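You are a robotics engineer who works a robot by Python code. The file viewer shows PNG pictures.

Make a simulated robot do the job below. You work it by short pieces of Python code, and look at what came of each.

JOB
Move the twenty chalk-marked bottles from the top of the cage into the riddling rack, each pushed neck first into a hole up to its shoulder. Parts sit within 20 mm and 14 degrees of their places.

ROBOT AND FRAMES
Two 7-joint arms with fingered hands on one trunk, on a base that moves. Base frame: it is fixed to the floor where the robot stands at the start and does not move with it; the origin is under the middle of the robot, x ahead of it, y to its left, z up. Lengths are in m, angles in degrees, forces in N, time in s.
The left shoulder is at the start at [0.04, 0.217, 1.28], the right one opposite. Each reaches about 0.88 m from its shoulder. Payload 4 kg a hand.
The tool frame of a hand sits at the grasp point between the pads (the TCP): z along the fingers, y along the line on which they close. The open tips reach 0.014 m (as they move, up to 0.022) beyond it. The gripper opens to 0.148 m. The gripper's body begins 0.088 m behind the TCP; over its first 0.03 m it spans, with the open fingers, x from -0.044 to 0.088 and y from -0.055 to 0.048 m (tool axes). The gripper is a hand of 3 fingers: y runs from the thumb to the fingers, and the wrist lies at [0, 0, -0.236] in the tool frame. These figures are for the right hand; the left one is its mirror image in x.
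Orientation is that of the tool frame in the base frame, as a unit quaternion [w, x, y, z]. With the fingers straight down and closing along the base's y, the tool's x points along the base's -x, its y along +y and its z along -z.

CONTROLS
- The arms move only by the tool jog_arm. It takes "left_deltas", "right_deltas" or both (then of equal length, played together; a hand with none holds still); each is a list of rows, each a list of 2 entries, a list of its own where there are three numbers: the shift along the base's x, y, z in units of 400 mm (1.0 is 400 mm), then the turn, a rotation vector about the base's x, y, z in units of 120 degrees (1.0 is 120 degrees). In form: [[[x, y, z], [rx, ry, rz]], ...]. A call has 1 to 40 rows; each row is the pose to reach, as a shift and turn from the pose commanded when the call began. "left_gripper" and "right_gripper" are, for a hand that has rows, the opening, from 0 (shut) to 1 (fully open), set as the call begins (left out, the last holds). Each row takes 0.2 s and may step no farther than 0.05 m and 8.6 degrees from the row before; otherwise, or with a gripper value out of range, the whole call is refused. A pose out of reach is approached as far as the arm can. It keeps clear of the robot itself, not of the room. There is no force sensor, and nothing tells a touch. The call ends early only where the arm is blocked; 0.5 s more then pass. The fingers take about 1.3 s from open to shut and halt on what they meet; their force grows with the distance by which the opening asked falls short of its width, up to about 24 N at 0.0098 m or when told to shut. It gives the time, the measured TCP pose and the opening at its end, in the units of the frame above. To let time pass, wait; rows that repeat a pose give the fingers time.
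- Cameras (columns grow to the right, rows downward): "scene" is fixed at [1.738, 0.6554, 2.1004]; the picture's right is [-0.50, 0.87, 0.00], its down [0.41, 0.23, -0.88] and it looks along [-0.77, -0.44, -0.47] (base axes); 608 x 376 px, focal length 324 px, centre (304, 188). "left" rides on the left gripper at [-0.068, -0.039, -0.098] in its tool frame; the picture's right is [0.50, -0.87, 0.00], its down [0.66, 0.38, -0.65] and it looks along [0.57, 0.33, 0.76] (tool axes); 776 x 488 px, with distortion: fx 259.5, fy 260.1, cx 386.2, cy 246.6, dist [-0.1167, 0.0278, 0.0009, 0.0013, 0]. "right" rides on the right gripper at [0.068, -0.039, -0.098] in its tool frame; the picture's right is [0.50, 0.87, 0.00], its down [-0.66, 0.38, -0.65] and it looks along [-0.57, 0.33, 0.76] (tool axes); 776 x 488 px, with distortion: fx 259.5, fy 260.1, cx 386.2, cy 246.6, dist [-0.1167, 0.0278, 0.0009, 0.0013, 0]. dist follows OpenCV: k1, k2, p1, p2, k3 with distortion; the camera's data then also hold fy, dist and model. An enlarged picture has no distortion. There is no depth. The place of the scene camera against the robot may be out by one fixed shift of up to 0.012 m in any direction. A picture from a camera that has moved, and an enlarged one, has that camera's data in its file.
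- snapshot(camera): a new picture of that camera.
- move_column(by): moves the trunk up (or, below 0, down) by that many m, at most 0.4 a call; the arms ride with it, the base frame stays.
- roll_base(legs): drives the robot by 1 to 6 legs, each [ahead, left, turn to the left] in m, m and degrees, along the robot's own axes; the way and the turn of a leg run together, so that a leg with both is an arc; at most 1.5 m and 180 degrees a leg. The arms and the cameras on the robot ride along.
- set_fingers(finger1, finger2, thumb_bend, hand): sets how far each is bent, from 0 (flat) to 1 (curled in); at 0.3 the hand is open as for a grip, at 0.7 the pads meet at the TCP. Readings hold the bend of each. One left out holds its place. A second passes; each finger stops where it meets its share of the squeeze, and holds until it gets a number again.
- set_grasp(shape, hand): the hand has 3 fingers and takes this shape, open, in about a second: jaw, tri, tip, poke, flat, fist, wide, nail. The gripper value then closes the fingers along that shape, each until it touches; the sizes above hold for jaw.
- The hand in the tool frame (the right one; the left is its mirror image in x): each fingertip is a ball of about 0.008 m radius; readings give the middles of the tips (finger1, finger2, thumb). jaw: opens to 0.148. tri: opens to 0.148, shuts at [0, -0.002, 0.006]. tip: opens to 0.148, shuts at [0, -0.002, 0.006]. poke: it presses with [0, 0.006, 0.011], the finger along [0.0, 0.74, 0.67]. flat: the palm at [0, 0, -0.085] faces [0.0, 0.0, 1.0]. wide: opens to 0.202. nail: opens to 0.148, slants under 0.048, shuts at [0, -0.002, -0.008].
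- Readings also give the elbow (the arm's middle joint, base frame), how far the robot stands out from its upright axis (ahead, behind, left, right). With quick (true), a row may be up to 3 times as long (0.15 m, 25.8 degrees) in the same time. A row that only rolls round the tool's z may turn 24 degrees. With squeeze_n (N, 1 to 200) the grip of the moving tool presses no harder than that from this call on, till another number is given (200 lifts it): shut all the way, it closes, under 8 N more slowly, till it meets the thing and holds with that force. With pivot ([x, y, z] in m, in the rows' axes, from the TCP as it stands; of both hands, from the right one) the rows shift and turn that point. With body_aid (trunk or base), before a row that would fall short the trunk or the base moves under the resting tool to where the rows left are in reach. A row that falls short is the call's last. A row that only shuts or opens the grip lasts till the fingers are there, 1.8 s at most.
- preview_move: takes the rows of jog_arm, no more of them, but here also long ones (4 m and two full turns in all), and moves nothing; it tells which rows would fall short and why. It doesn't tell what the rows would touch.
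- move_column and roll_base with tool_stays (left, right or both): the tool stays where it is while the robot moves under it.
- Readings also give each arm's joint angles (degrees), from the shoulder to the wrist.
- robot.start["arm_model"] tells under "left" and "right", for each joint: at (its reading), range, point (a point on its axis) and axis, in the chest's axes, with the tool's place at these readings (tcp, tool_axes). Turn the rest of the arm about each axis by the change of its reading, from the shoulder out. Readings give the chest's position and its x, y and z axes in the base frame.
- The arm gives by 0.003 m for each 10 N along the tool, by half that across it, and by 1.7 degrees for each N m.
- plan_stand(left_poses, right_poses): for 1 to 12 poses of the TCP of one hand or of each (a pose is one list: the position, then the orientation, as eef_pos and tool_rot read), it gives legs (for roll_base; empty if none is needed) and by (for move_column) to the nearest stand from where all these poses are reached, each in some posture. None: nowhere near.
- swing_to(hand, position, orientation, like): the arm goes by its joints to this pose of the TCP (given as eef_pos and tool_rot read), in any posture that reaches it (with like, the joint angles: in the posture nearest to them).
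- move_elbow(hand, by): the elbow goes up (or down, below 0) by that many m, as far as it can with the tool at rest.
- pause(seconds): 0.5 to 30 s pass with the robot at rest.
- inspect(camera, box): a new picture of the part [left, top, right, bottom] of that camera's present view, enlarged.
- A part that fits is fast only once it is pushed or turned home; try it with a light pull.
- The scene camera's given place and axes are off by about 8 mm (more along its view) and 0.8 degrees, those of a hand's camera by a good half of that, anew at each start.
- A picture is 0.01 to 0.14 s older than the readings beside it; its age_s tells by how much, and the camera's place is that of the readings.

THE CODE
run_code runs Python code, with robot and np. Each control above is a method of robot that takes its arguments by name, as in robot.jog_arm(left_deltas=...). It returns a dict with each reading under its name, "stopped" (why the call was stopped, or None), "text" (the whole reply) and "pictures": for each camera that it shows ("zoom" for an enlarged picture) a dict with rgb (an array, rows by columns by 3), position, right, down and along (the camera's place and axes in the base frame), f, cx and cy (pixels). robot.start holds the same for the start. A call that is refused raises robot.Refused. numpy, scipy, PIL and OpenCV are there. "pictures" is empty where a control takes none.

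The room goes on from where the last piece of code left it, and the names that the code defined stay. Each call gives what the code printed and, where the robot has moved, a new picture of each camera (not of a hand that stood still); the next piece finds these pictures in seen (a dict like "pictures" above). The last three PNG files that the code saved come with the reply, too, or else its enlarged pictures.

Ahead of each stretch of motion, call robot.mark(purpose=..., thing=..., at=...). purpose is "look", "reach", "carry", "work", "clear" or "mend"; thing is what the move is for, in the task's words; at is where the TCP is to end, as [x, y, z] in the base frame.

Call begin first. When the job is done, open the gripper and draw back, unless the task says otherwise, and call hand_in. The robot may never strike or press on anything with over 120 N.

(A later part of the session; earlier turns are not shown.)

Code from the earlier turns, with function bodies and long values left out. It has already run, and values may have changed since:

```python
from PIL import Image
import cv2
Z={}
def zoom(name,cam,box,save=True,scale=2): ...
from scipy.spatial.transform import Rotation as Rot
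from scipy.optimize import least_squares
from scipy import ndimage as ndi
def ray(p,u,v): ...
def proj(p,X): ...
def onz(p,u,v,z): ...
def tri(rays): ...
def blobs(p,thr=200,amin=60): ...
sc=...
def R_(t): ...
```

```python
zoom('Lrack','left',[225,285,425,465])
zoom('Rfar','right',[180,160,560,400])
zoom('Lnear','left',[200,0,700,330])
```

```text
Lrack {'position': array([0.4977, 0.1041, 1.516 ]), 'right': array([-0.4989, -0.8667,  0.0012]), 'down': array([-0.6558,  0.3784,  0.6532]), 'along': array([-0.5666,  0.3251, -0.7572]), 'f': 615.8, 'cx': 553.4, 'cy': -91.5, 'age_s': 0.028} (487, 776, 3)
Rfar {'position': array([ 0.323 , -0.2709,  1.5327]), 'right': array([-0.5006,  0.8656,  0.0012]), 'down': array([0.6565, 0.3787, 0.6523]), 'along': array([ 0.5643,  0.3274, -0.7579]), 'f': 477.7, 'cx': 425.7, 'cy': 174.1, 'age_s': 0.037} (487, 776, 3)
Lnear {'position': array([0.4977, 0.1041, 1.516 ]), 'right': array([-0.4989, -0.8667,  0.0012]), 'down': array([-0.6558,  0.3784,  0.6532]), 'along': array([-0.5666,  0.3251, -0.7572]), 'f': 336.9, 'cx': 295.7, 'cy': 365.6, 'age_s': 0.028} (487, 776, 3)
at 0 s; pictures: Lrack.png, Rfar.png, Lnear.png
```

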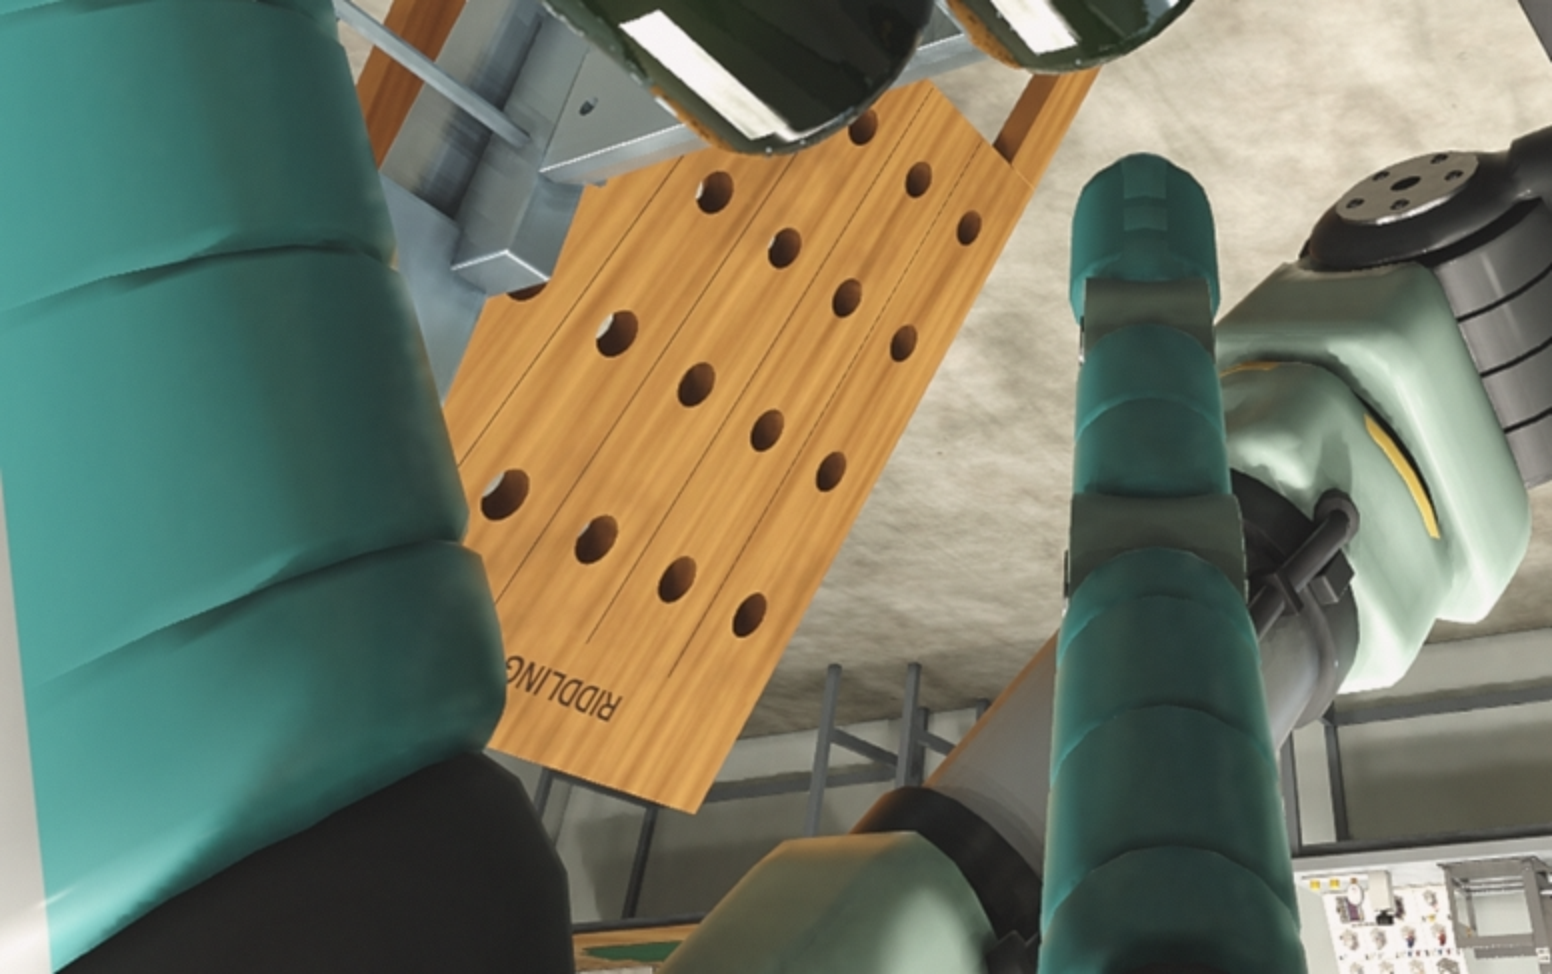

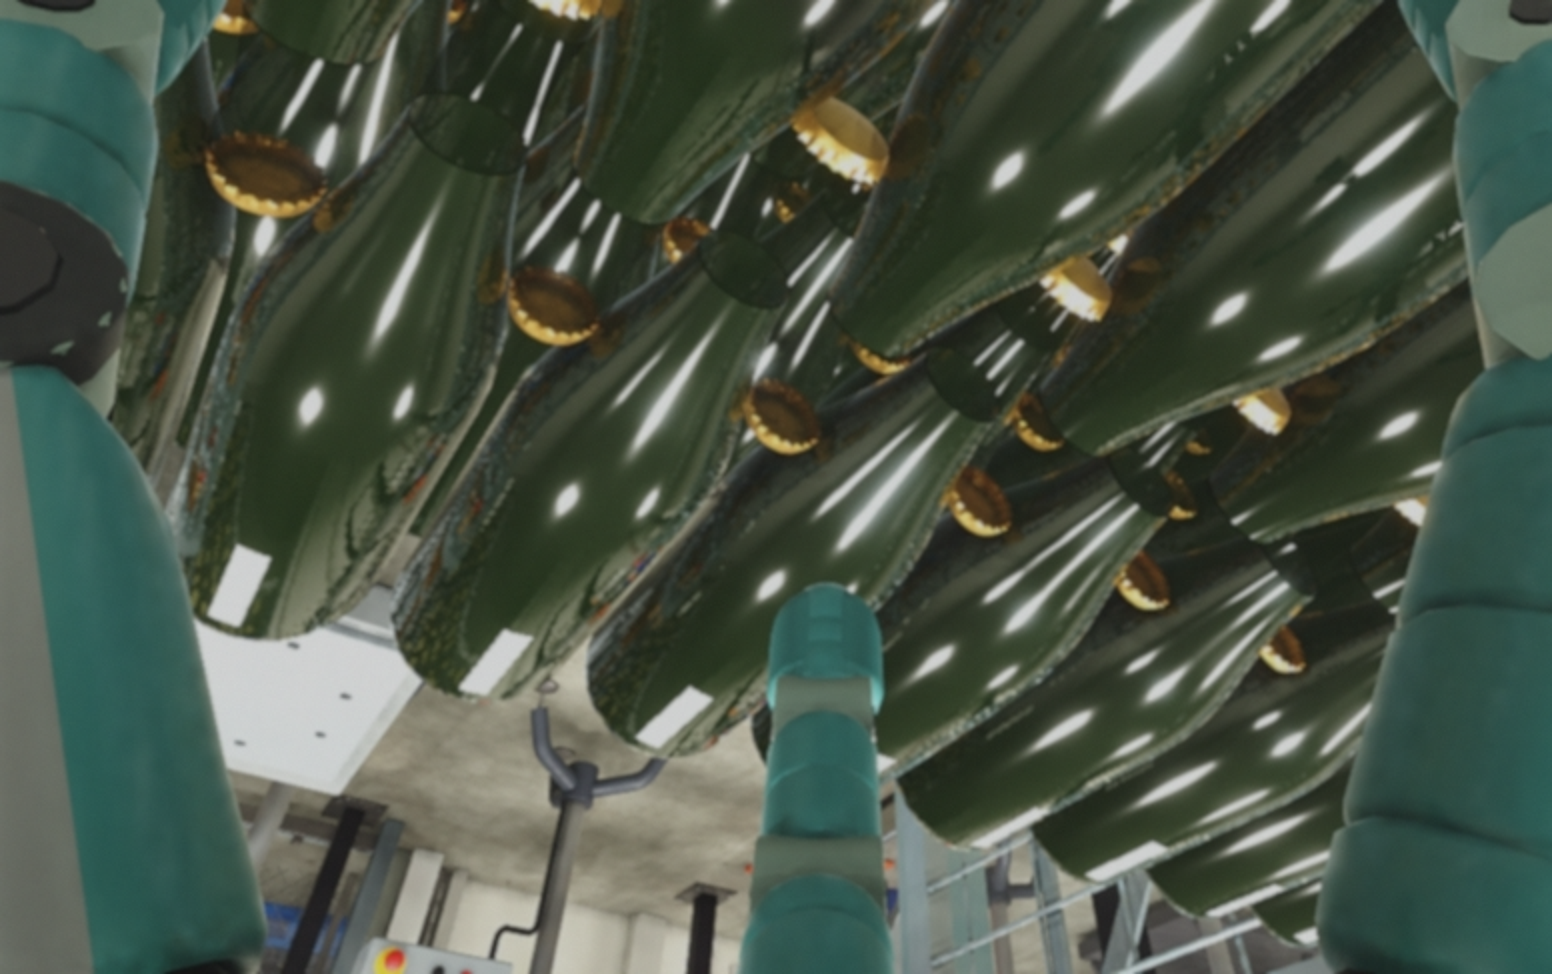

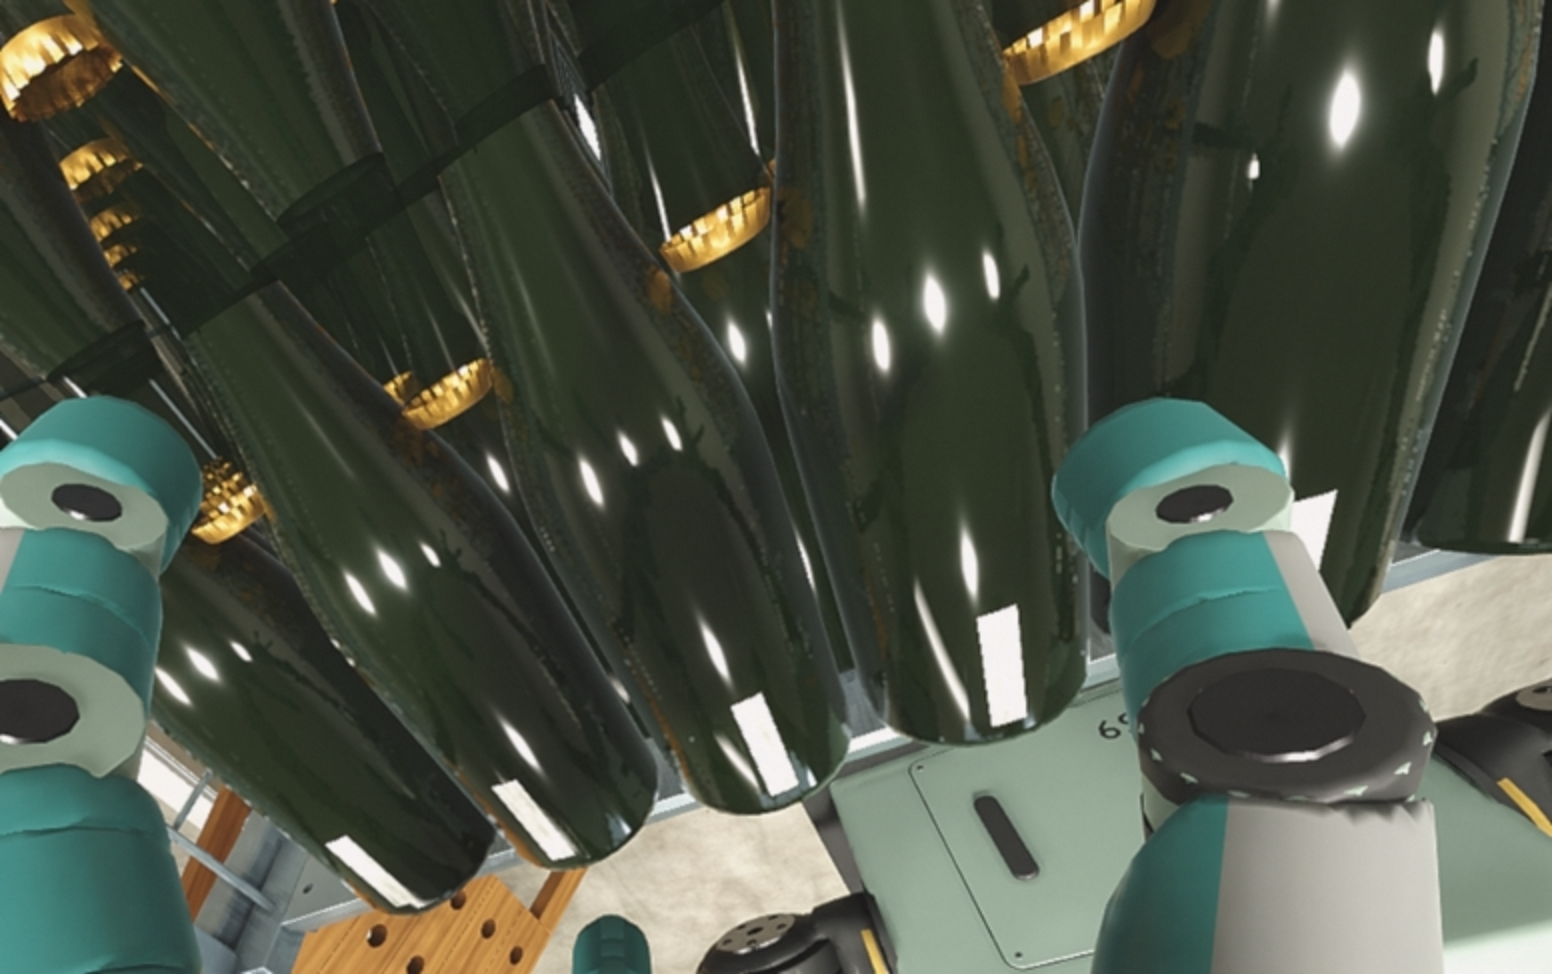

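```python
def dark_centroid(p,u,v,r=16):
    g=p['rgb'].astype(float)[:,:,0]
    u0,v0=int(u),int(v)
    sub=g[max(v0-r,0):v0+r,max(u0-r,0):u0+r]
    return sub
holesS=[[(518,396),(507,461),(495,532),(482,608),(467,692)],[(653,310),(647,374),(641,445),(634,521),(626,606)],[(801,216),(802,279),(802,348),(802,425),(803,508)],[(964,111),(972,174),(981,242),(990,317),(1001,400)]]
holesL={(0,0):(968,228),(1,0):(903,343),(2,0):(830,471),(3,0):(749,614),(0,1):(917,179),(1,1):(847,298),(2,1):(766,430),(3,1):(676,579),(0,2):(862,126),(1,2):(784,247),(2,2):(696,384),(3,2):(596,539),(1,3):(714,191),(2,3):(617,333),(3,3):(505,494)}
ends=[('R1','N4',-1,1251,304),('R1','N4',1,1025,542),('R1','N3',1,745,264),('R0','N5',-1,1261,305),('R0','N6',-1,1334,400),('R0','N7',-1,1390,472),('R0','N7',1,1287,521),('R0','N8',-1,1443,541),('R0','N8',1,1343,577),('R0','N9',-1,1465,583),('R0','N9',1,1380,618),
('Rfar','F2',-1,254,552),('Rfar','F2',1,224,620),('Rfar','F3',-1,517,633),('Rfar','F3',1,474,691),('Rfar','F4',-1,702,694),('Rfar','F4',1,646,744),('Rfar','F7',-1,1161,848),('Rfar','F7',1,1092,876),('R0','F0',-1,168,486),('R0','F0',1,178,538),
('Lnear','N6',1,997,612),('Lnear','N6',-1,1009,723),('Lnear','N7',1,747,699),('Lnear','N7',-1,783,793),('Lnear','N8',1,505,785),('Lnear','N8',-1,562,857),('Lnear','N9',1,337,842),('Lnear','N9',-1,408,901)]
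S=robot.start
def qR(q): return Rot.from_quat([q[1],q[2],q[3],q[0]])
def tips(st,h): return np.array(st[h+'_eef_pos'])+qR(st[h+'_tool_rot']).apply(st[h+'_fingertips'])
tR=tips(S,'right');tL=tips(S,'left');print(tR,tL)
tipobs=[('handR',tR[2],495,579),('handR',tR[1],625,676),('handR',tR[0],779,579),('handL',tL[2],323,639),('handL',tL[1],634,640)]
def camof(n): return 'L' if n.startswith('L') else 'R' if n.startswith('R') else 'S'
def adj(p,e):
    q=dict(p); Rr=Rot.from_rotvec(e[3:]); q['position']=np.array(p['position'])+e[:3]
    M=np.stack([p['right'],p['down'],p['along']]); U,_,Vt=np.linalg.svd(M); M=U@Vt
    for k,v in zip(('right','down','along'),M): q[k]=Rr.apply(v)
    return q
names=list(sc.keys())
def unpack(x):
    E={'S':x[0:6],'L':x[6:12],'R':x[12:18]}
    rk=x[18:25]; g=x[25:28]; M=x[28:].reshape(20,3)
    return E,rk,g,M
def holeX(rk,i,j):
    yaw,sl=rk[3],rk[4]
    ex=np.array([np.cos(yaw),np.sin(yaw),0]); ey=np.array([-np.sin(yaw),np.cos(yaw),0]); up=ey*np.cos(sl)+np.array([0,0,1])*np.sin(sl)
    return rk[:3]+ex*rk[5]*(j-2)+up*rk[6]*i
def res(x):
    E,rk,g,M=unpack(x); C={n:adj(Z[n],E[camof(n)]) for n in Z}
    r=[]
    r+=list(E['S'][:3]/0.01)+list(E['S'][3:]/0.009)
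    for k in'LR': r+=list(E[k][:3]/0.003)+list(E[k][3:]/0.006)
    for i in range(4):
        for j in range(5): r+=list((proj(C['rackA'],holeX(rk,i,j))[0]-np.array(holesS[i][j])/2)/0.5)
    for (i,j),uv in holesL.items(): r+=list((proj(C['Lrack'],holeX(rk,i,j))[0]-np.array(uv)/2)/0.5)
    for n,X,u,v in tipobs: r+=list((proj(C[n],X)[0]-np.array([u,v])/2)/1.5)
    d=np.array([np.cos(g[0]),np.sin(g[0]),0])
    for k,t in sc.items(): r+=list((proj(C[t[0]],M[names.index(k)])[0]-np.array(t[1:]))/1.0)
    for n,k,s,u,v in ends: r+=list((proj(C[n],M[names.index(k)]+s*d*g[1]/2)[0]-np.array([u,v])/2)/1.0)
    r+=list((M[:,2]-g[2])/0.001)
    for rows in (slice(0,10),slice(10,20)):
        a=M[rows]@d; r+=list((a-a.mean())/0.003)
    return np.array(r)
x0=np.concatenate([np.zeros(18),[0.1,1.0,0.7,0,0.8,0.12,0.18],[0,0.06,1.3],np.concatenate([onz(Z[t[0]],t[1],t[2],1.3) for t in sc.values()])])
sol=least_squares(res,x0,loss='soft_l1')
E,rk,g,M=unpack(sol.x)
print(sol.cost,len(sol.fun),np.abs(sol.fun).max())
for k in E: print(k,E[k][:3],np.degrees(E[k][3:]))
print('rack',rk,np.degrees(rk[3:5]));print(np.degrees(g[0]),g);print(M)
print(np.round(sol.fun,1))
```

```text
[[ 0.3169 -0.1909  1.4286]
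 [ 0.4585 -0.1907  1.4283]
 [ 0.388  -0.3135  1.4286]] [[0.501  0.1831 1.4111]
 [0.3593 0.1831 1.4109]
 [0.4295 0.0608 1.4117]]
24.286795257972514 236 2.252407055059242
S [-0.004  -0.0061 -0.0018] [-0.3506  0.3925  0.268 ]
L [ 0.0024  0.0035 -0.0056] [ 0.2081 -0.1319 -0.0864]
R [-0.0028  0.0037 -0.0028] [0.2587 0.0726 0.1967]
rack [-0.4271  0.9838  0.6376 -0.0689  1.0457  0.1249  0.1597] [-3.9463 59.9154]
-4.081597060996927 [-0.0712  0.0538  1.3105]
[[ 0.2639 -0.5112  1.3105]
 [ 0.2695 -0.4233  1.3106]
 [ 0.2794 -0.3363  1.31  ]
 [ 0.2843 -0.2295  1.3109]
 [ 0.2921 -0.1419  1.3106]
 [ 0.2968 -0.037   1.3108]
 [ 0.3027  0.0505  1.3112]
 [ 0.3083  0.1382  1.3104]
 [ 0.3164  0.2433  1.3104]
 [ 0.3249  0.3301  1.3096]
 [ 0.69   -0.4989  1.3106]
 [ 0.6995 -0.3979  1.3104]
 [ 0.7055 -0.3138  1.3106]
 [ 0.7102 -0.2128  1.3104]
 [ 0.7168 -0.1284  1.3104]
 [ 0.725  -0.0278  1.3105]
 [ 0.7337  0.0734  1.3103]
 [ 0.7378  0.1577  1.3108]
 [ 0.7454  0.2584  1.3105]
 [ 0.7516  0.3424  1.3105]]
[-0.4 -0.6 -0.2 -0.7  0.8  0.5  0.8  1.2 -1.9  0.6 -0.4 -0.3 -0.9  1.2 -0.9  0.8  0.2  0.6  0.1 -0.1  0.   0.  -0.1 -0.4 -0.2  0.4  0.5  0.2  0.2
 -0.2  0.3  0.3 -0.2 -0.4 -0.3  0.3 -0.  -0.5  0.2 -0.5 -0.5 -0.  -0.1  0.4  0.3 -0.3 -0.2  0.7 -0.1  0.6 -0.1 -0.3 -0.3 -0.2  0.4 -0.1  0.1  0.2
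 -0.1 -0.5 -0.4 -0.2 -0.1  0.1 -0.4  0.5  0.6  0.1 -0.8 -0.5  0.4 -0.1  0.5 -0.2  0.3 -0.1 -0.1  0.4 -0.3  0.1 -0.1 -0.1  0.7  0.8 -0.3 -0.1 -0.
 -0.1  1.   0.   0.4  0.1 -1.  -0.2  2.3  0.4 -0.9  0.5  0.  -0.  -0.   0.2  0.2 -0.7 -0.2  0.6  0.3 -0.1 -0.1  0.3 -0.1 -0.1  0.2 -0.4 -0.3  0.3
  0.1 -0.4 -0.   0.2  0.1 -0.2 -0.1 -0.1 -0.2  0.  -0.4 -0.1  0.  -0.   0.1 -0.2  0.   0.1  0.  -0.   0.  -0.  -0.1  0.2  0.  -0.3  0.1 -0.1  0.
 -0.   0.2 -0.3 -0.3 -0.7 -0.1  1.3 -1.8 -1.1  0.6  1.5  1.4  0.6 -0.5  0.1  0.2 -0.3 -0.1  0.2  0.9  0.2 -0.8 -0.1 -0.1  0.2  0.5 -0.1 -0.3 -1.2
  0.2  0.8 -0.4  0.3  0.4 -0.2 -0.1 -0.  -0.2 -0.6 -0.5  0.9  0.7 -1.1 -0.5  0.2  0.5  0.7  0.2 -1.3 -0.2  0.5 -0.   0.1 -0.5  0.4  0.1  0.3  0.7
 -0.1 -0.1 -0.9  0.1 -0.1  0.  -0.1 -0.1 -0.  -0.2  0.3 -0.  -0.  -0.  -0.2  1.   0.1  0.6 -0.3 -0.4 -0.6 -0.5  0.3 -0.4  0.3  0.3 -0.5 -0.3  0.
  0.5 -0.1  0.   0.1]
at 0 s; pictures: none, as the robot has not moved
```

```python
YAW=g[0]
EU=np.array([np.cos(YAW),np.sin(YAW),0]);EV=np.array([-np.sin(YAW),np.cos(YAW),0]);EZ=np.array([0,0,1.])
RC=np.stack([EU,EV,EZ],1)
def W(u,v,z): return EU*u+EV*v+EZ*z
def toC(X): return np.asarray(X)@RC
print(toC(M))
def CZ(n): return adj(Z[n],E[camof(n)])
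def rect(p,O,ex,ey,w,h,res=0.0005,gain=1.0):
    xs=(np.arange(int(w/res))+.5)*res; ys=(np.arange(int(h/res))+.5)*res
    X=O+xs[None,:,None]*ex+ys[:,None,None]*ey
    uv=proj(p,X.reshape(-1,3)).reshape(len(ys),len(xs),2).astype(np.float32)-0.5
    im=cv2.remap(p['rgb'],uv[...,0],uv[...,1],cv2.INTER_CUBIC)
    return (255*np.clip(im/255.*gain,0,1)**0.7).astype(np.uint8)
def grid(im,x0,y0,sx,sy,res,step=0.05):
    im=im.copy();h,w=im.shape[:2]
    for a in np.arange(-3,3,step):
        px=(a-x0)*sx/res
        if 0<=px<w: cv2.line(im,(int(px),0),(int(px),12),(255,0,0),1);cv2.putText(im,'%.2f'%a,(int(px)+2,24),0,0.4,(255,60,60),1)
        py=(a-y0)*sy/res
        if 0<=py<h: cv2.line(im,(0,int(py)),(12,int(py)),(255,0,0),1);cv2.putText(im,'%.2f'%a,(14,int(py)+4),0,0.4,(255,60,60),1)
    return im
zoom('botD','scene',[195,190,315,264],save=False)
zoom('botE','scene',[280,225,400,299],save=False)
for n,v0 in(('botD',-0.56),('botE',-0.02)):
    im=rect(CZ(n),W(0.768,v0,1.36),EV,-EZ,0.6,0.3,gain=1.5)
    Image.fromarray(grid(im,v0,1.36,1,-1,0.0005)).save(n+'r.png')
```

```text
[[ 0.2996 -0.4911  1.3105]
 [ 0.299  -0.4031  1.3106]
 [ 0.3027 -0.3156  1.31  ]
 [ 0.2999 -0.2086  1.3109]
 [ 0.3014 -0.1207  1.3106]
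 [ 0.2987 -0.0158  1.3108]
 [ 0.2983  0.0719  1.3112]
 [ 0.2977  0.1598  1.3104]
 [ 0.2983  0.2652  1.3104]
 [ 0.3006  0.3524  1.3096]
 [ 0.7237 -0.4485  1.3106]
 [ 0.726  -0.3471  1.3104]
 [ 0.726  -0.2628  1.3106]
 [ 0.7235 -0.1617  1.3104]
 [ 0.7242 -0.077   1.3104]
 [ 0.7251  0.0239  1.3105]
 [ 0.7266  0.1254  1.3103]
 [ 0.7247  0.2098  1.3108]
 [ 0.7252  0.3108  1.3105]
 [ 0.7253  0.395   1.3105]]
botD {'position': array([1.738 , 0.6554, 2.1004]), 'right': array([-0.4956,  0.8685,  0.    ]), 'down': array([ 0.4051,  0.2311, -0.8846]), 'along': array([-0.7683, -0.4384, -0.4664]), 'f': 1639.1, 'cx': 552.3, 'cy': -9.6, 'age_s': 0.071} (376, 608, 3)
botE {'position': array([1.738 , 0.6554, 2.1004]), 'right': array([-0.4956,  0.8685,  0.    ]), 'down': array([ 0.4051,  0.2311, -0.8846]), 'along': array([-0.7683, -0.4384, -0.4664]), 'f': 1639.1, 'cx': 121.6, 'cy': -186.9, 'age_s': 0.071} (376, 608, 3)
at 0 s; pictures: botDr.png, botEr.png
```

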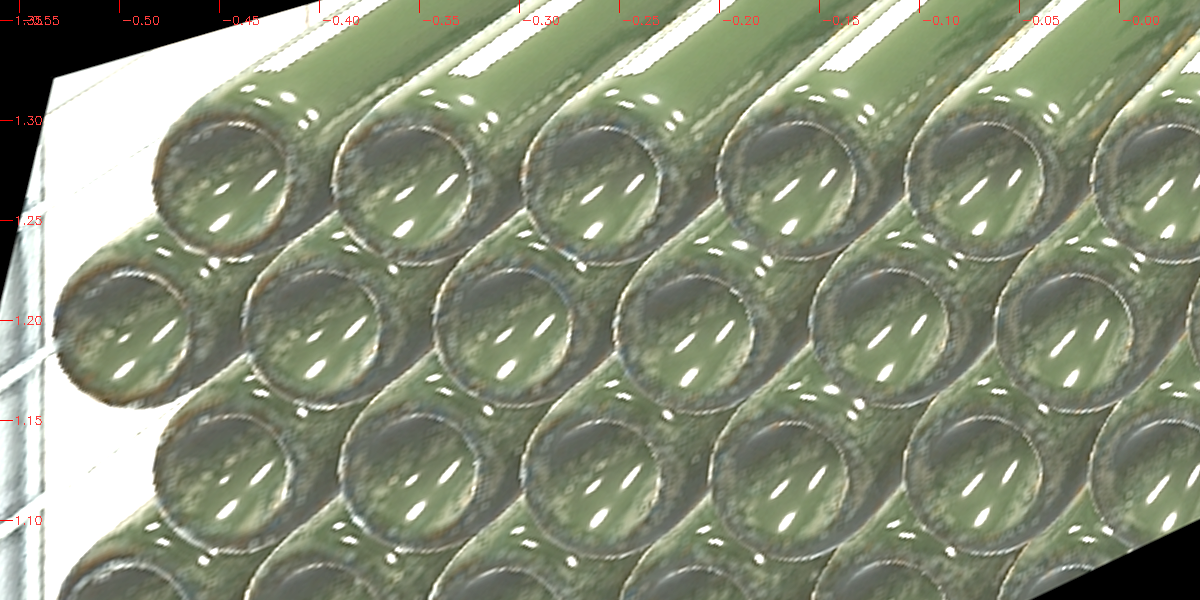

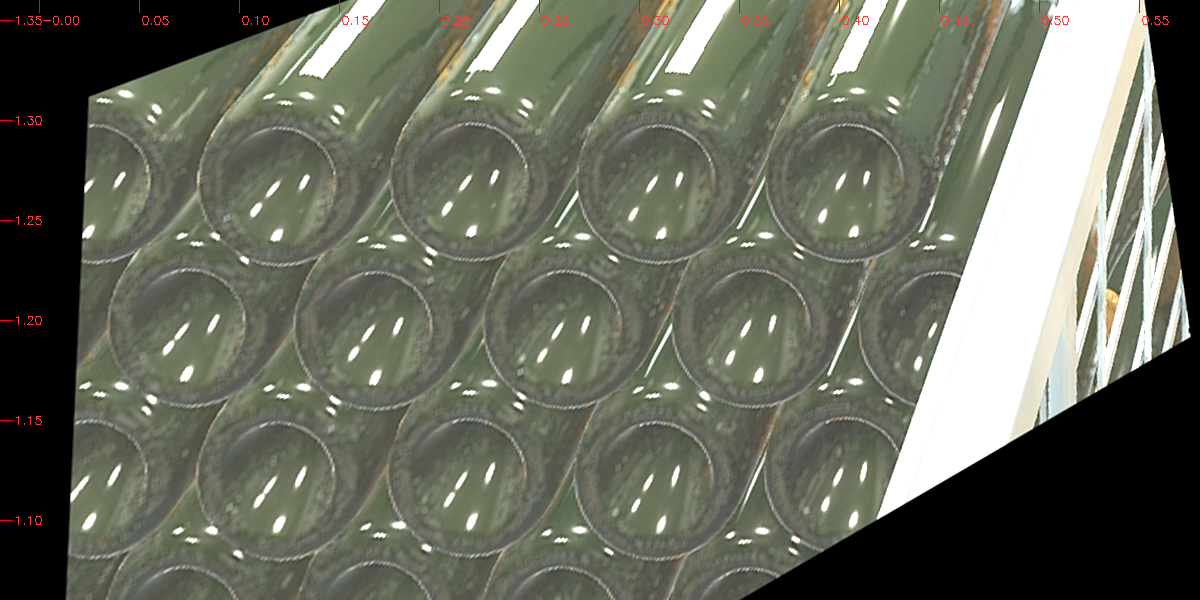

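```python
def onplane(p,u,v,P,n):
    o,d=ray(p,u,v); return o+d*np.dot(np.array(P)-o,n)/np.dot(d,n)
c=CZ('handR'); T=np.array(S['right_eef_pos'])
for nm,(u,v),off in[('tip',(495,579),0),('end',(494,596),0),('dj',(491,548),0.01),('mj',(510,490),0.012),('palmedge',(545,445),0.0)]:
    X=onplane(c,u/2,v/2,T+[off,0,0],[1,0,0]); print(nm,X-T)
# rack rectified
ex=np.array([np.cos(rk[3]),np.sin(rk[3]),0]); ey=np.array([-np.sin(rk[3]),np.cos(rk[3]),0]); up=ey*np.cos(rk[4])+EZ*np.sin(rk[4])
nin=np.cross(up,ex); print(nin)
im=rect(CZ('Lrack'),rk[:3]-0.4*ex+0.6*up,ex,-up,0.8,0.75,res=0.0008)
Image.fromarray(grid(im,-0.4,0.6,1,-1,0.0008)).save('r1.png')
im=rect(CZ('rackA'),rk[:3]-0.4*ex+0.6*up,ex,-up,0.8,0.75,res=0.0008)
Image.fromarray(grid(im,-0.4,0.6,1,-1,0.0008)).save('r2.png')
c=CZ('rackfeet')
for uv in[(187,214),(67,510),(1030,548),(560,750),(1216,690),(1150,655),(45,652),(66,592)]:
    print(uv,toC(onz(c,uv[0]/2,uv[1]/2,0)))
print(toC(rk[:3]))
zoom('cageL','scene',[370,185,470,260])
```

```text
tip [ 0.     -0.0835 -0.0063]
end [ 0.     -0.0846 -0.0158]
dj [ 0.01   -0.0779  0.0152]
mj [ 0.012  -0.0632  0.0497]
palmedge [-0.     -0.0494  0.072 ]
[ 0.0595  0.8632 -0.5013]
(187, 214) [-0.7544  0.5718  0.    ]
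(67, 510) [-0.1635  0.5731  0.    ]
(1030, 548) [-0.7524  1.5406  0.    ]
(560, 750) [-0.1594  1.1038  0.    ]
(1216, 690) [-0.6446  1.7009  0.    ]
(1150, 655) [-0.6571  1.6445  0.    ]
(45, 652) [0.0378 0.6071 0.    ]
(66, 592) [-0.0514  0.6046  0.    ]
[-0.496   0.9509  0.6376]
cageL {'position': array([1.738 , 0.6554, 2.1004]), 'right': array([-0.4956,  0.8685,  0.    ]), 'down': array([ 0.4051,  0.2311, -0.8846]), 'along': array([-0.7683, -0.4384, -0.4664]), 'f': 1621.9, 'cx': -277.5, 'cy': 15.0, 'age_s': 0.071} (376, 608, 3)
at 0 s; pictures: r1.png, r2.png, cageL.png
```

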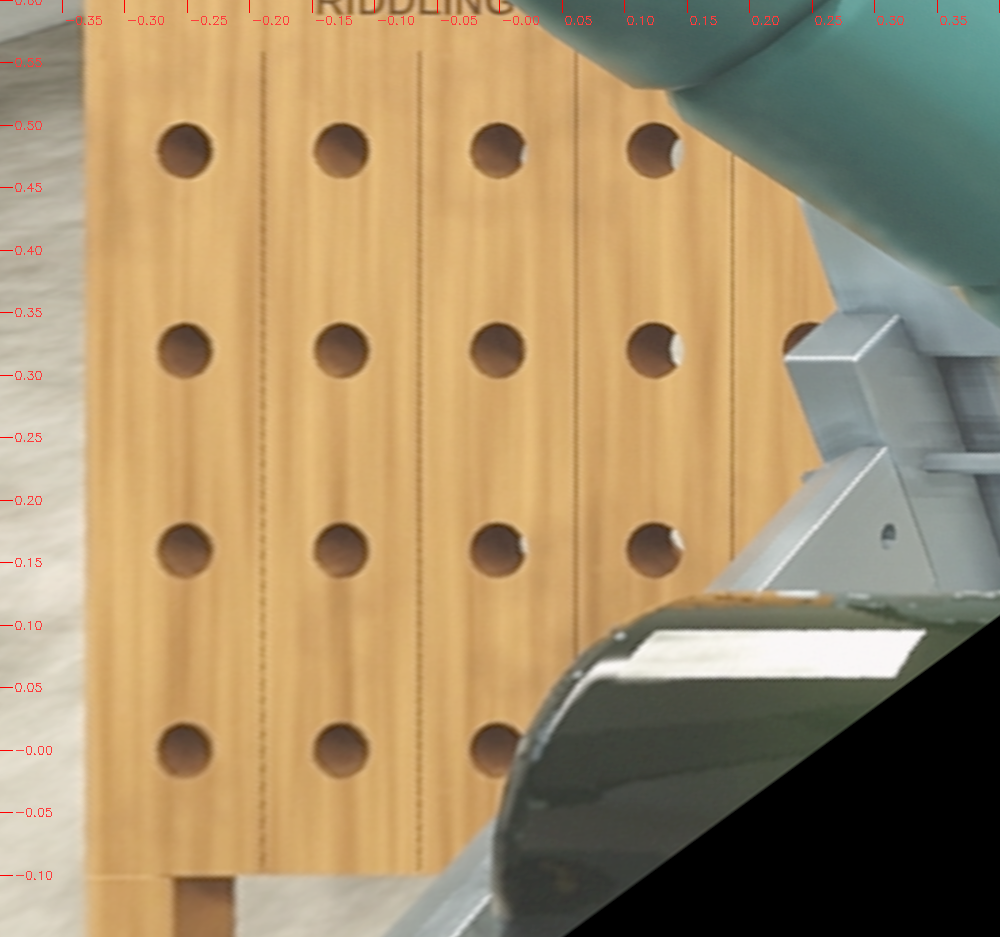

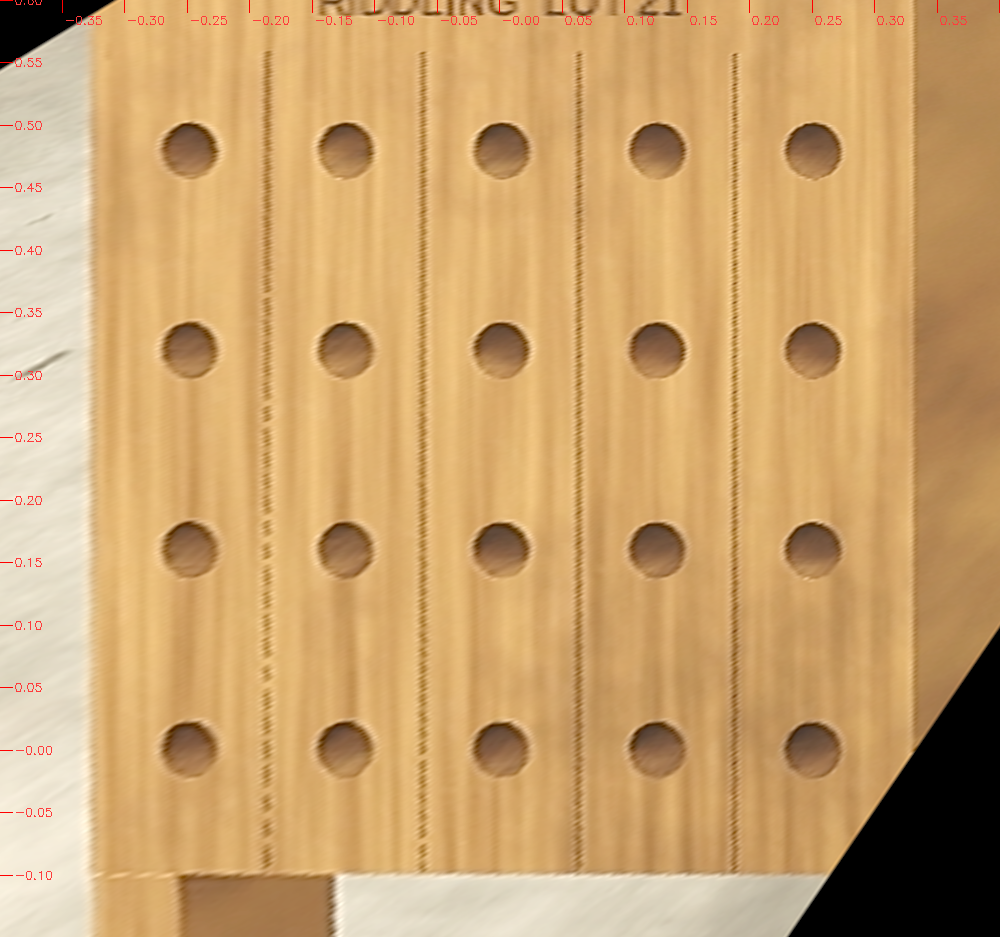

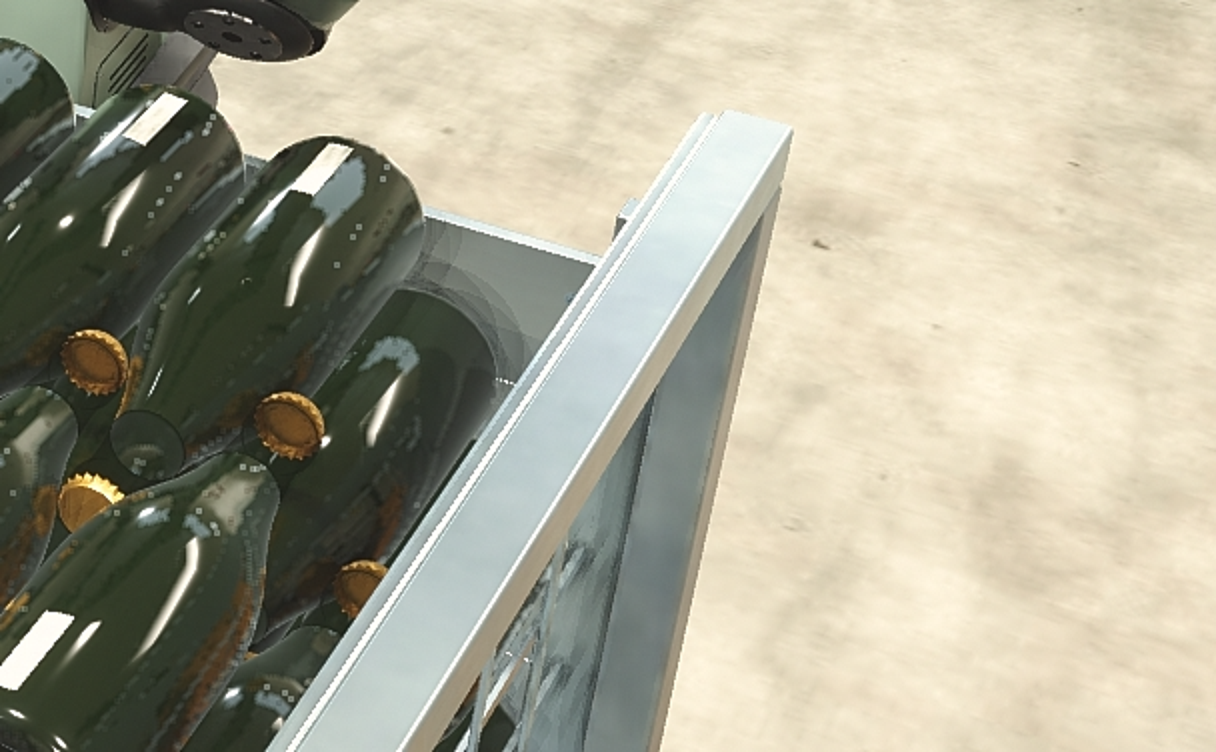

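```python
cL=CZ('cageL');cA=CZ('botA')
for z in(1.30,1.32,1.34,1.36,1.38):
    print(z,'Lrail',[toC(onz(cL,u/2,v/2,z))[:2] for u,v in[(793,130),(725,112),(705,114),(400,740),(270,745)]],'\n    Rrail',[toC(onz(cA,u/2,v/2,z))[:2] for u,v in[(0,272),(0,305),(590,12),(617,19),(650,26),(681,8)]])
cR=CZ('Lrack')
for z in(1.32,1.34,1.36): print(z,[toC(onz(cR,u/2,v/2,z))[:2] for u,v in[(452,267),(507,251),(549,279),(500,294)]])
# front gate top edge
print('gate',[toC(onplane(cL,u/2,v/2,W(0.25,0,0),EU)) for u,v in[(430,215),(595,265)]])
c0=CZ('R0')
for z in (1.22,1.24,1.26): print(z,[toC(onz(c0,u/2,v/2,z))[:2] for u,v in[(1092,0),(1300,290),(1500,570),(1118,0),(1172,0),(1335,250)]])
im=rect(CZ('R0'),W(0.2,-0.55,1.266),EU,EV,0.6,0.55,res=0.0005,gain=1.6)
Image.fromarray(grid(im,0.2,-0.55,1,1,0.0005)).save('r1.png')
im=rect(CZ('L0'),W(0.2,-0.05,1.266),EU,EV,0.6,0.55,res=0.0005,gain=1.6)
Image.fromarray(grid(im,0.2,-0.05,1,1,0.0005)).save('r2.png')
```

```text
1.3 Lrail [array([0.1131, 0.5309]), array([0.1129, 0.4973]), array([0.1207, 0.4894]), array([0.6845, 0.5282]), array([0.7146, 0.4887])] 
    Rrail [array([ 0.6784, -0.6475]), array([ 0.7052, -0.6147]), array([ 0.2057, -0.6383]), array([ 0.2051, -0.6152]), array([ 0.2024, -0.5892]), array([ 0.1669, -0.5932])]
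1.32 Lrail [array([0.1524, 0.5369]), array([0.1522, 0.5041]), array([0.1598, 0.4964]), array([0.7096, 0.5343]), array([0.7389, 0.4958])] 
    Rrail [array([ 0.7035, -0.612 ]), array([ 0.7297, -0.58  ]), array([ 0.2427, -0.603 ]), array([ 0.2421, -0.5805]), array([ 0.2395, -0.5551]), array([ 0.2049, -0.559 ])]
1.34 Lrail [array([0.1917, 0.5429]), array([0.1915, 0.511 ]), array([0.199 , 0.5035]), array([0.7346, 0.5404]), array([0.7631, 0.5029])] 
    Rrail [array([ 0.7287, -0.5764]), array([ 0.7542, -0.5453]), array([ 0.2797, -0.5677]), array([ 0.2791, -0.5458]), array([ 0.2766, -0.5211]), array([ 0.2429, -0.5249])]
1.36 Lrail [array([0.2311, 0.5489]), array([0.2308, 0.5178]), array([0.2381, 0.5105]), array([0.7596, 0.5465]), array([0.7874, 0.5099])] 
    Rrail [array([ 0.7539, -0.5409]), array([ 0.7787, -0.5106]), array([ 0.3167, -0.5324]), array([ 0.3162, -0.5111]), array([ 0.3136, -0.487 ]), array([ 0.2808, -0.4907])]
1.38 Lrail [array([0.2704, 0.555 ]), array([0.2702, 0.5247]), array([0.2772, 0.5176]), array([0.7846, 0.5526]), array([0.8117, 0.517 ])] 
    Rrail [array([ 0.779 , -0.5054]), array([ 0.8032, -0.4759]), array([ 0.3537, -0.4971]), array([ 0.3532, -0.4764]), array([ 0.3507, -0.4529]), array([ 0.3188, -0.4565])]
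1.32 [array([0.2691, 0.4693]), array([0.2689, 0.4478]), array([0.2511, 0.448 ]), array([0.2507, 0.4679])]
1.34 [array([0.2924, 0.435 ]), array([0.2922, 0.4158]), array([0.2763, 0.4159]), array([0.276 , 0.4338])]
1.36 [array([0.3158, 0.4007]), array([0.3156, 0.3838]), array([0.3016, 0.3839]), array([0.3012, 0.3997])]
gate [array([0.25  , 0.3944, 1.2723]), array([0.25  , 0.4766, 1.2711])]
1.22 [array([ 0.228 , -0.1414]), array([0.226 , 0.0889]), array([0.2219, 0.5908]), array([ 0.2212, -0.1314]), array([ 0.2071, -0.1108]), array([0.2043, 0.0792])]
1.24 [array([ 0.2351, -0.148 ]), array([0.2332, 0.0675]), array([0.2295, 0.537 ]), array([ 0.2288, -0.1387]), array([ 0.2156, -0.1194]), array([0.213 , 0.0584])]
1.26 [array([ 0.2423, -0.1546]), array([0.2405, 0.046 ]), array([0.237 , 0.4831]), array([ 0.2363, -0.1459]), array([ 0.2241, -0.128 ]), array([0.2216, 0.0375])]
at 0 s; pictures: r1.png, r2.png
```

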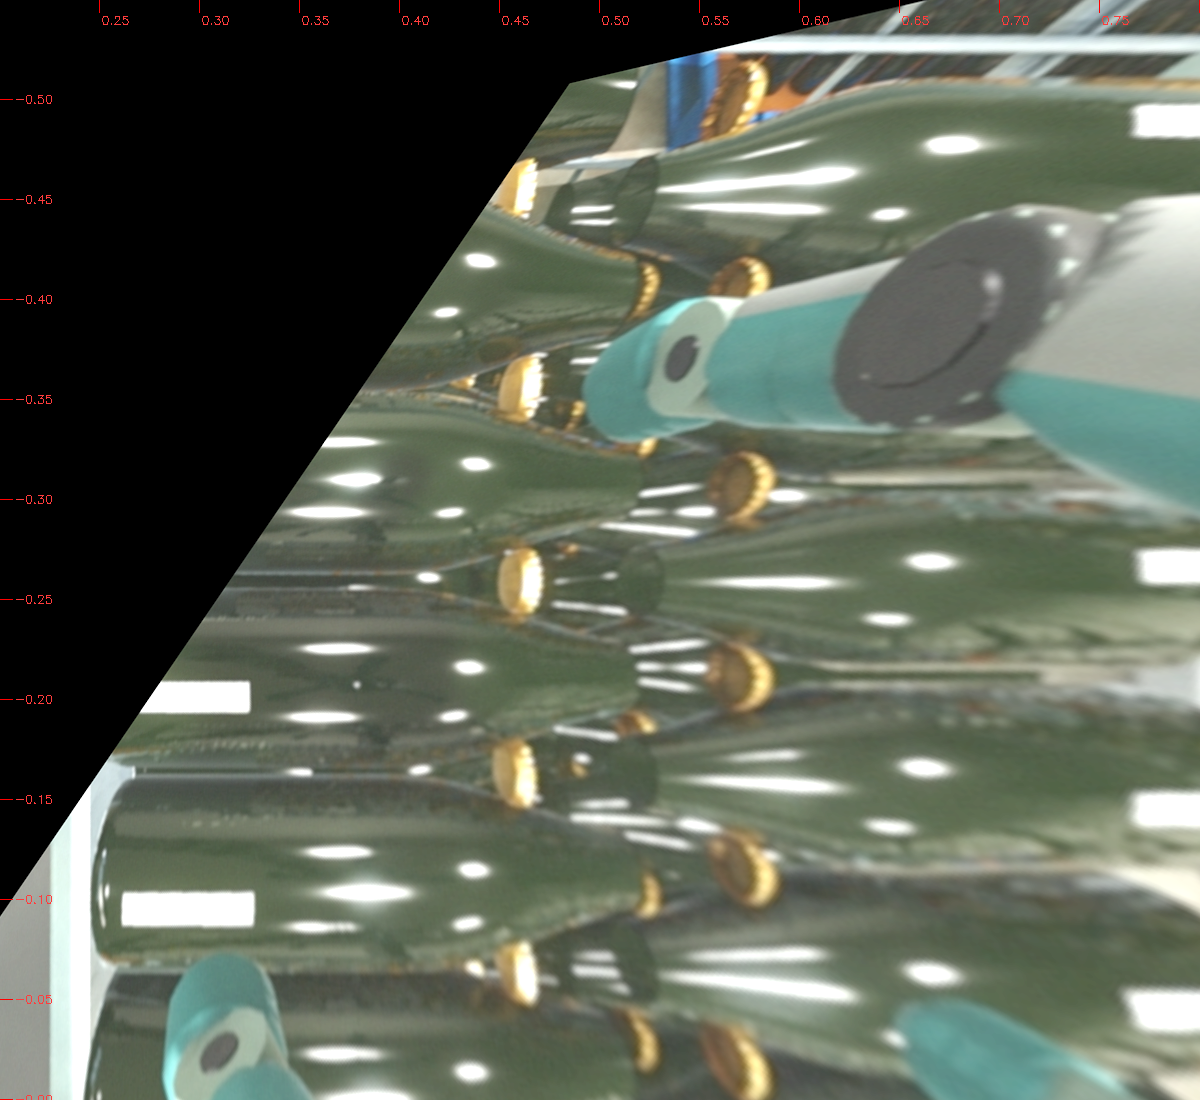

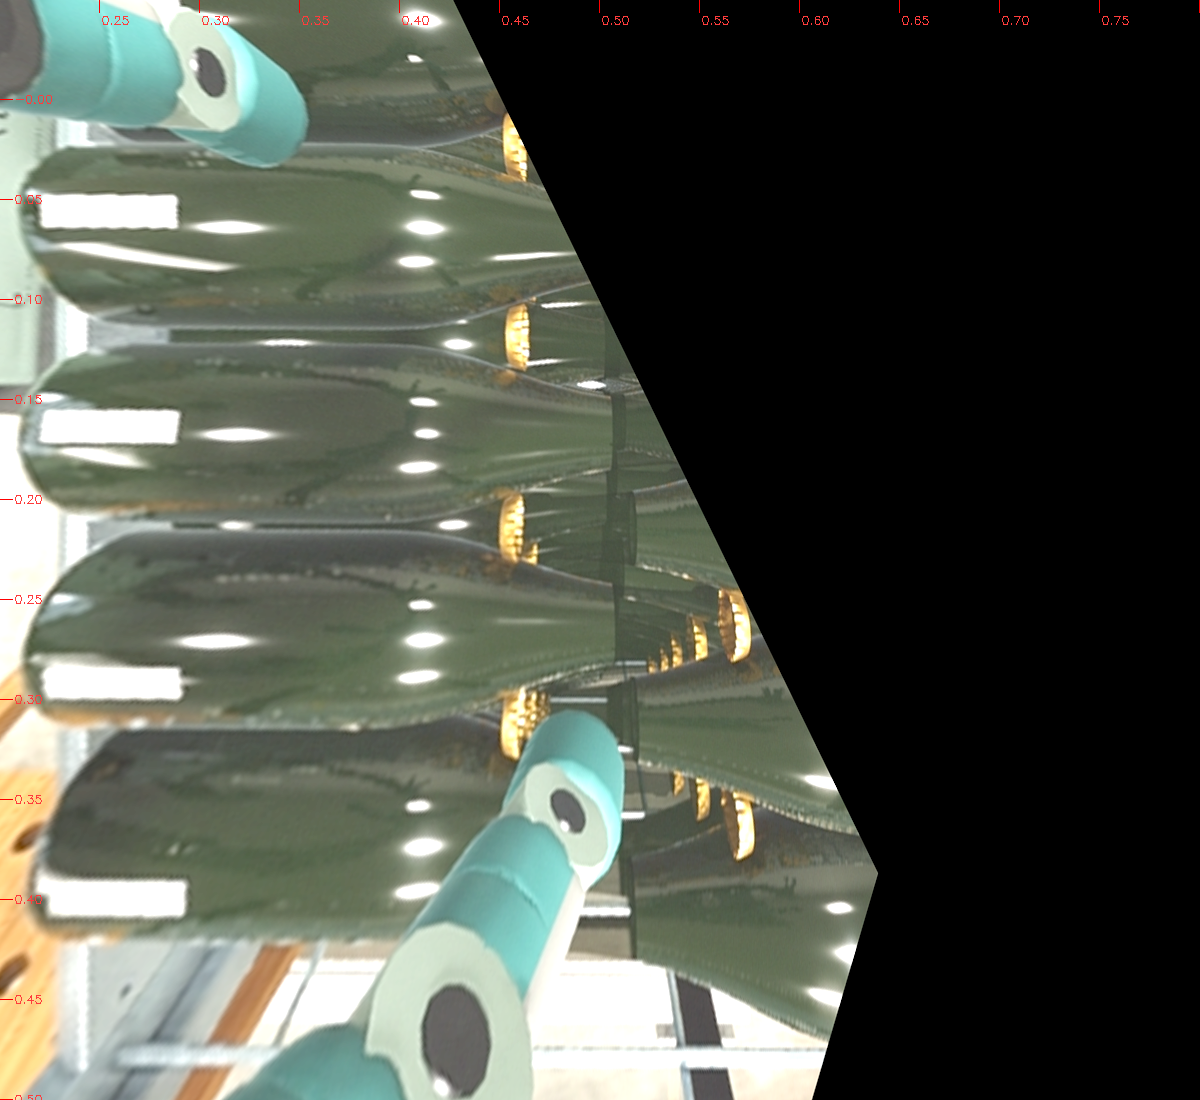

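```python
zoom('foot','scene',[340,290,480,376])
zoom('cageR','scene',[50,150,270,376])
zoom('Rright','right',[520,0,776,330])
```

```text
foot {'position': array([1.738 , 0.6554, 2.1004]), 'right': array([-0.4956,  0.8685,  0.    ]), 'down': array([ 0.4051,  0.2311, -0.8846]), 'along': array([-0.7683, -0.4384, -0.4664]), 'f': 1405.0, 'cx': -156.3, 'cy': -440.5, 'age_s': 0.071} (376, 608, 3)
cageR {'position': array([1.738 , 0.6554, 2.1004]), 'right': array([-0.4956,  0.8685,  0.    ]), 'down': array([ 0.4051,  0.2311, -0.8846]), 'along': array([-0.7683, -0.4384, -0.4664]), 'f': 538.2, 'cx': 505.8, 'cy': 63.2, 'age_s': 0.071} (376, 608, 3)
Rright {'position': array([ 0.323 , -0.2709,  1.5327]), 'right': array([-0.5006,  0.8656,  0.0012]), 'down': array([0.6565, 0.3787, 0.6523]), 'along': array([ 0.5643,  0.3274, -0.7579]), 'f': 339.7, 'cx': 185.1, 'cy': 365.9, 'age_s': 0.037} (487, 776, 3)
at 0 s; pictures: foot.png, cageR.png, Rright.png
```

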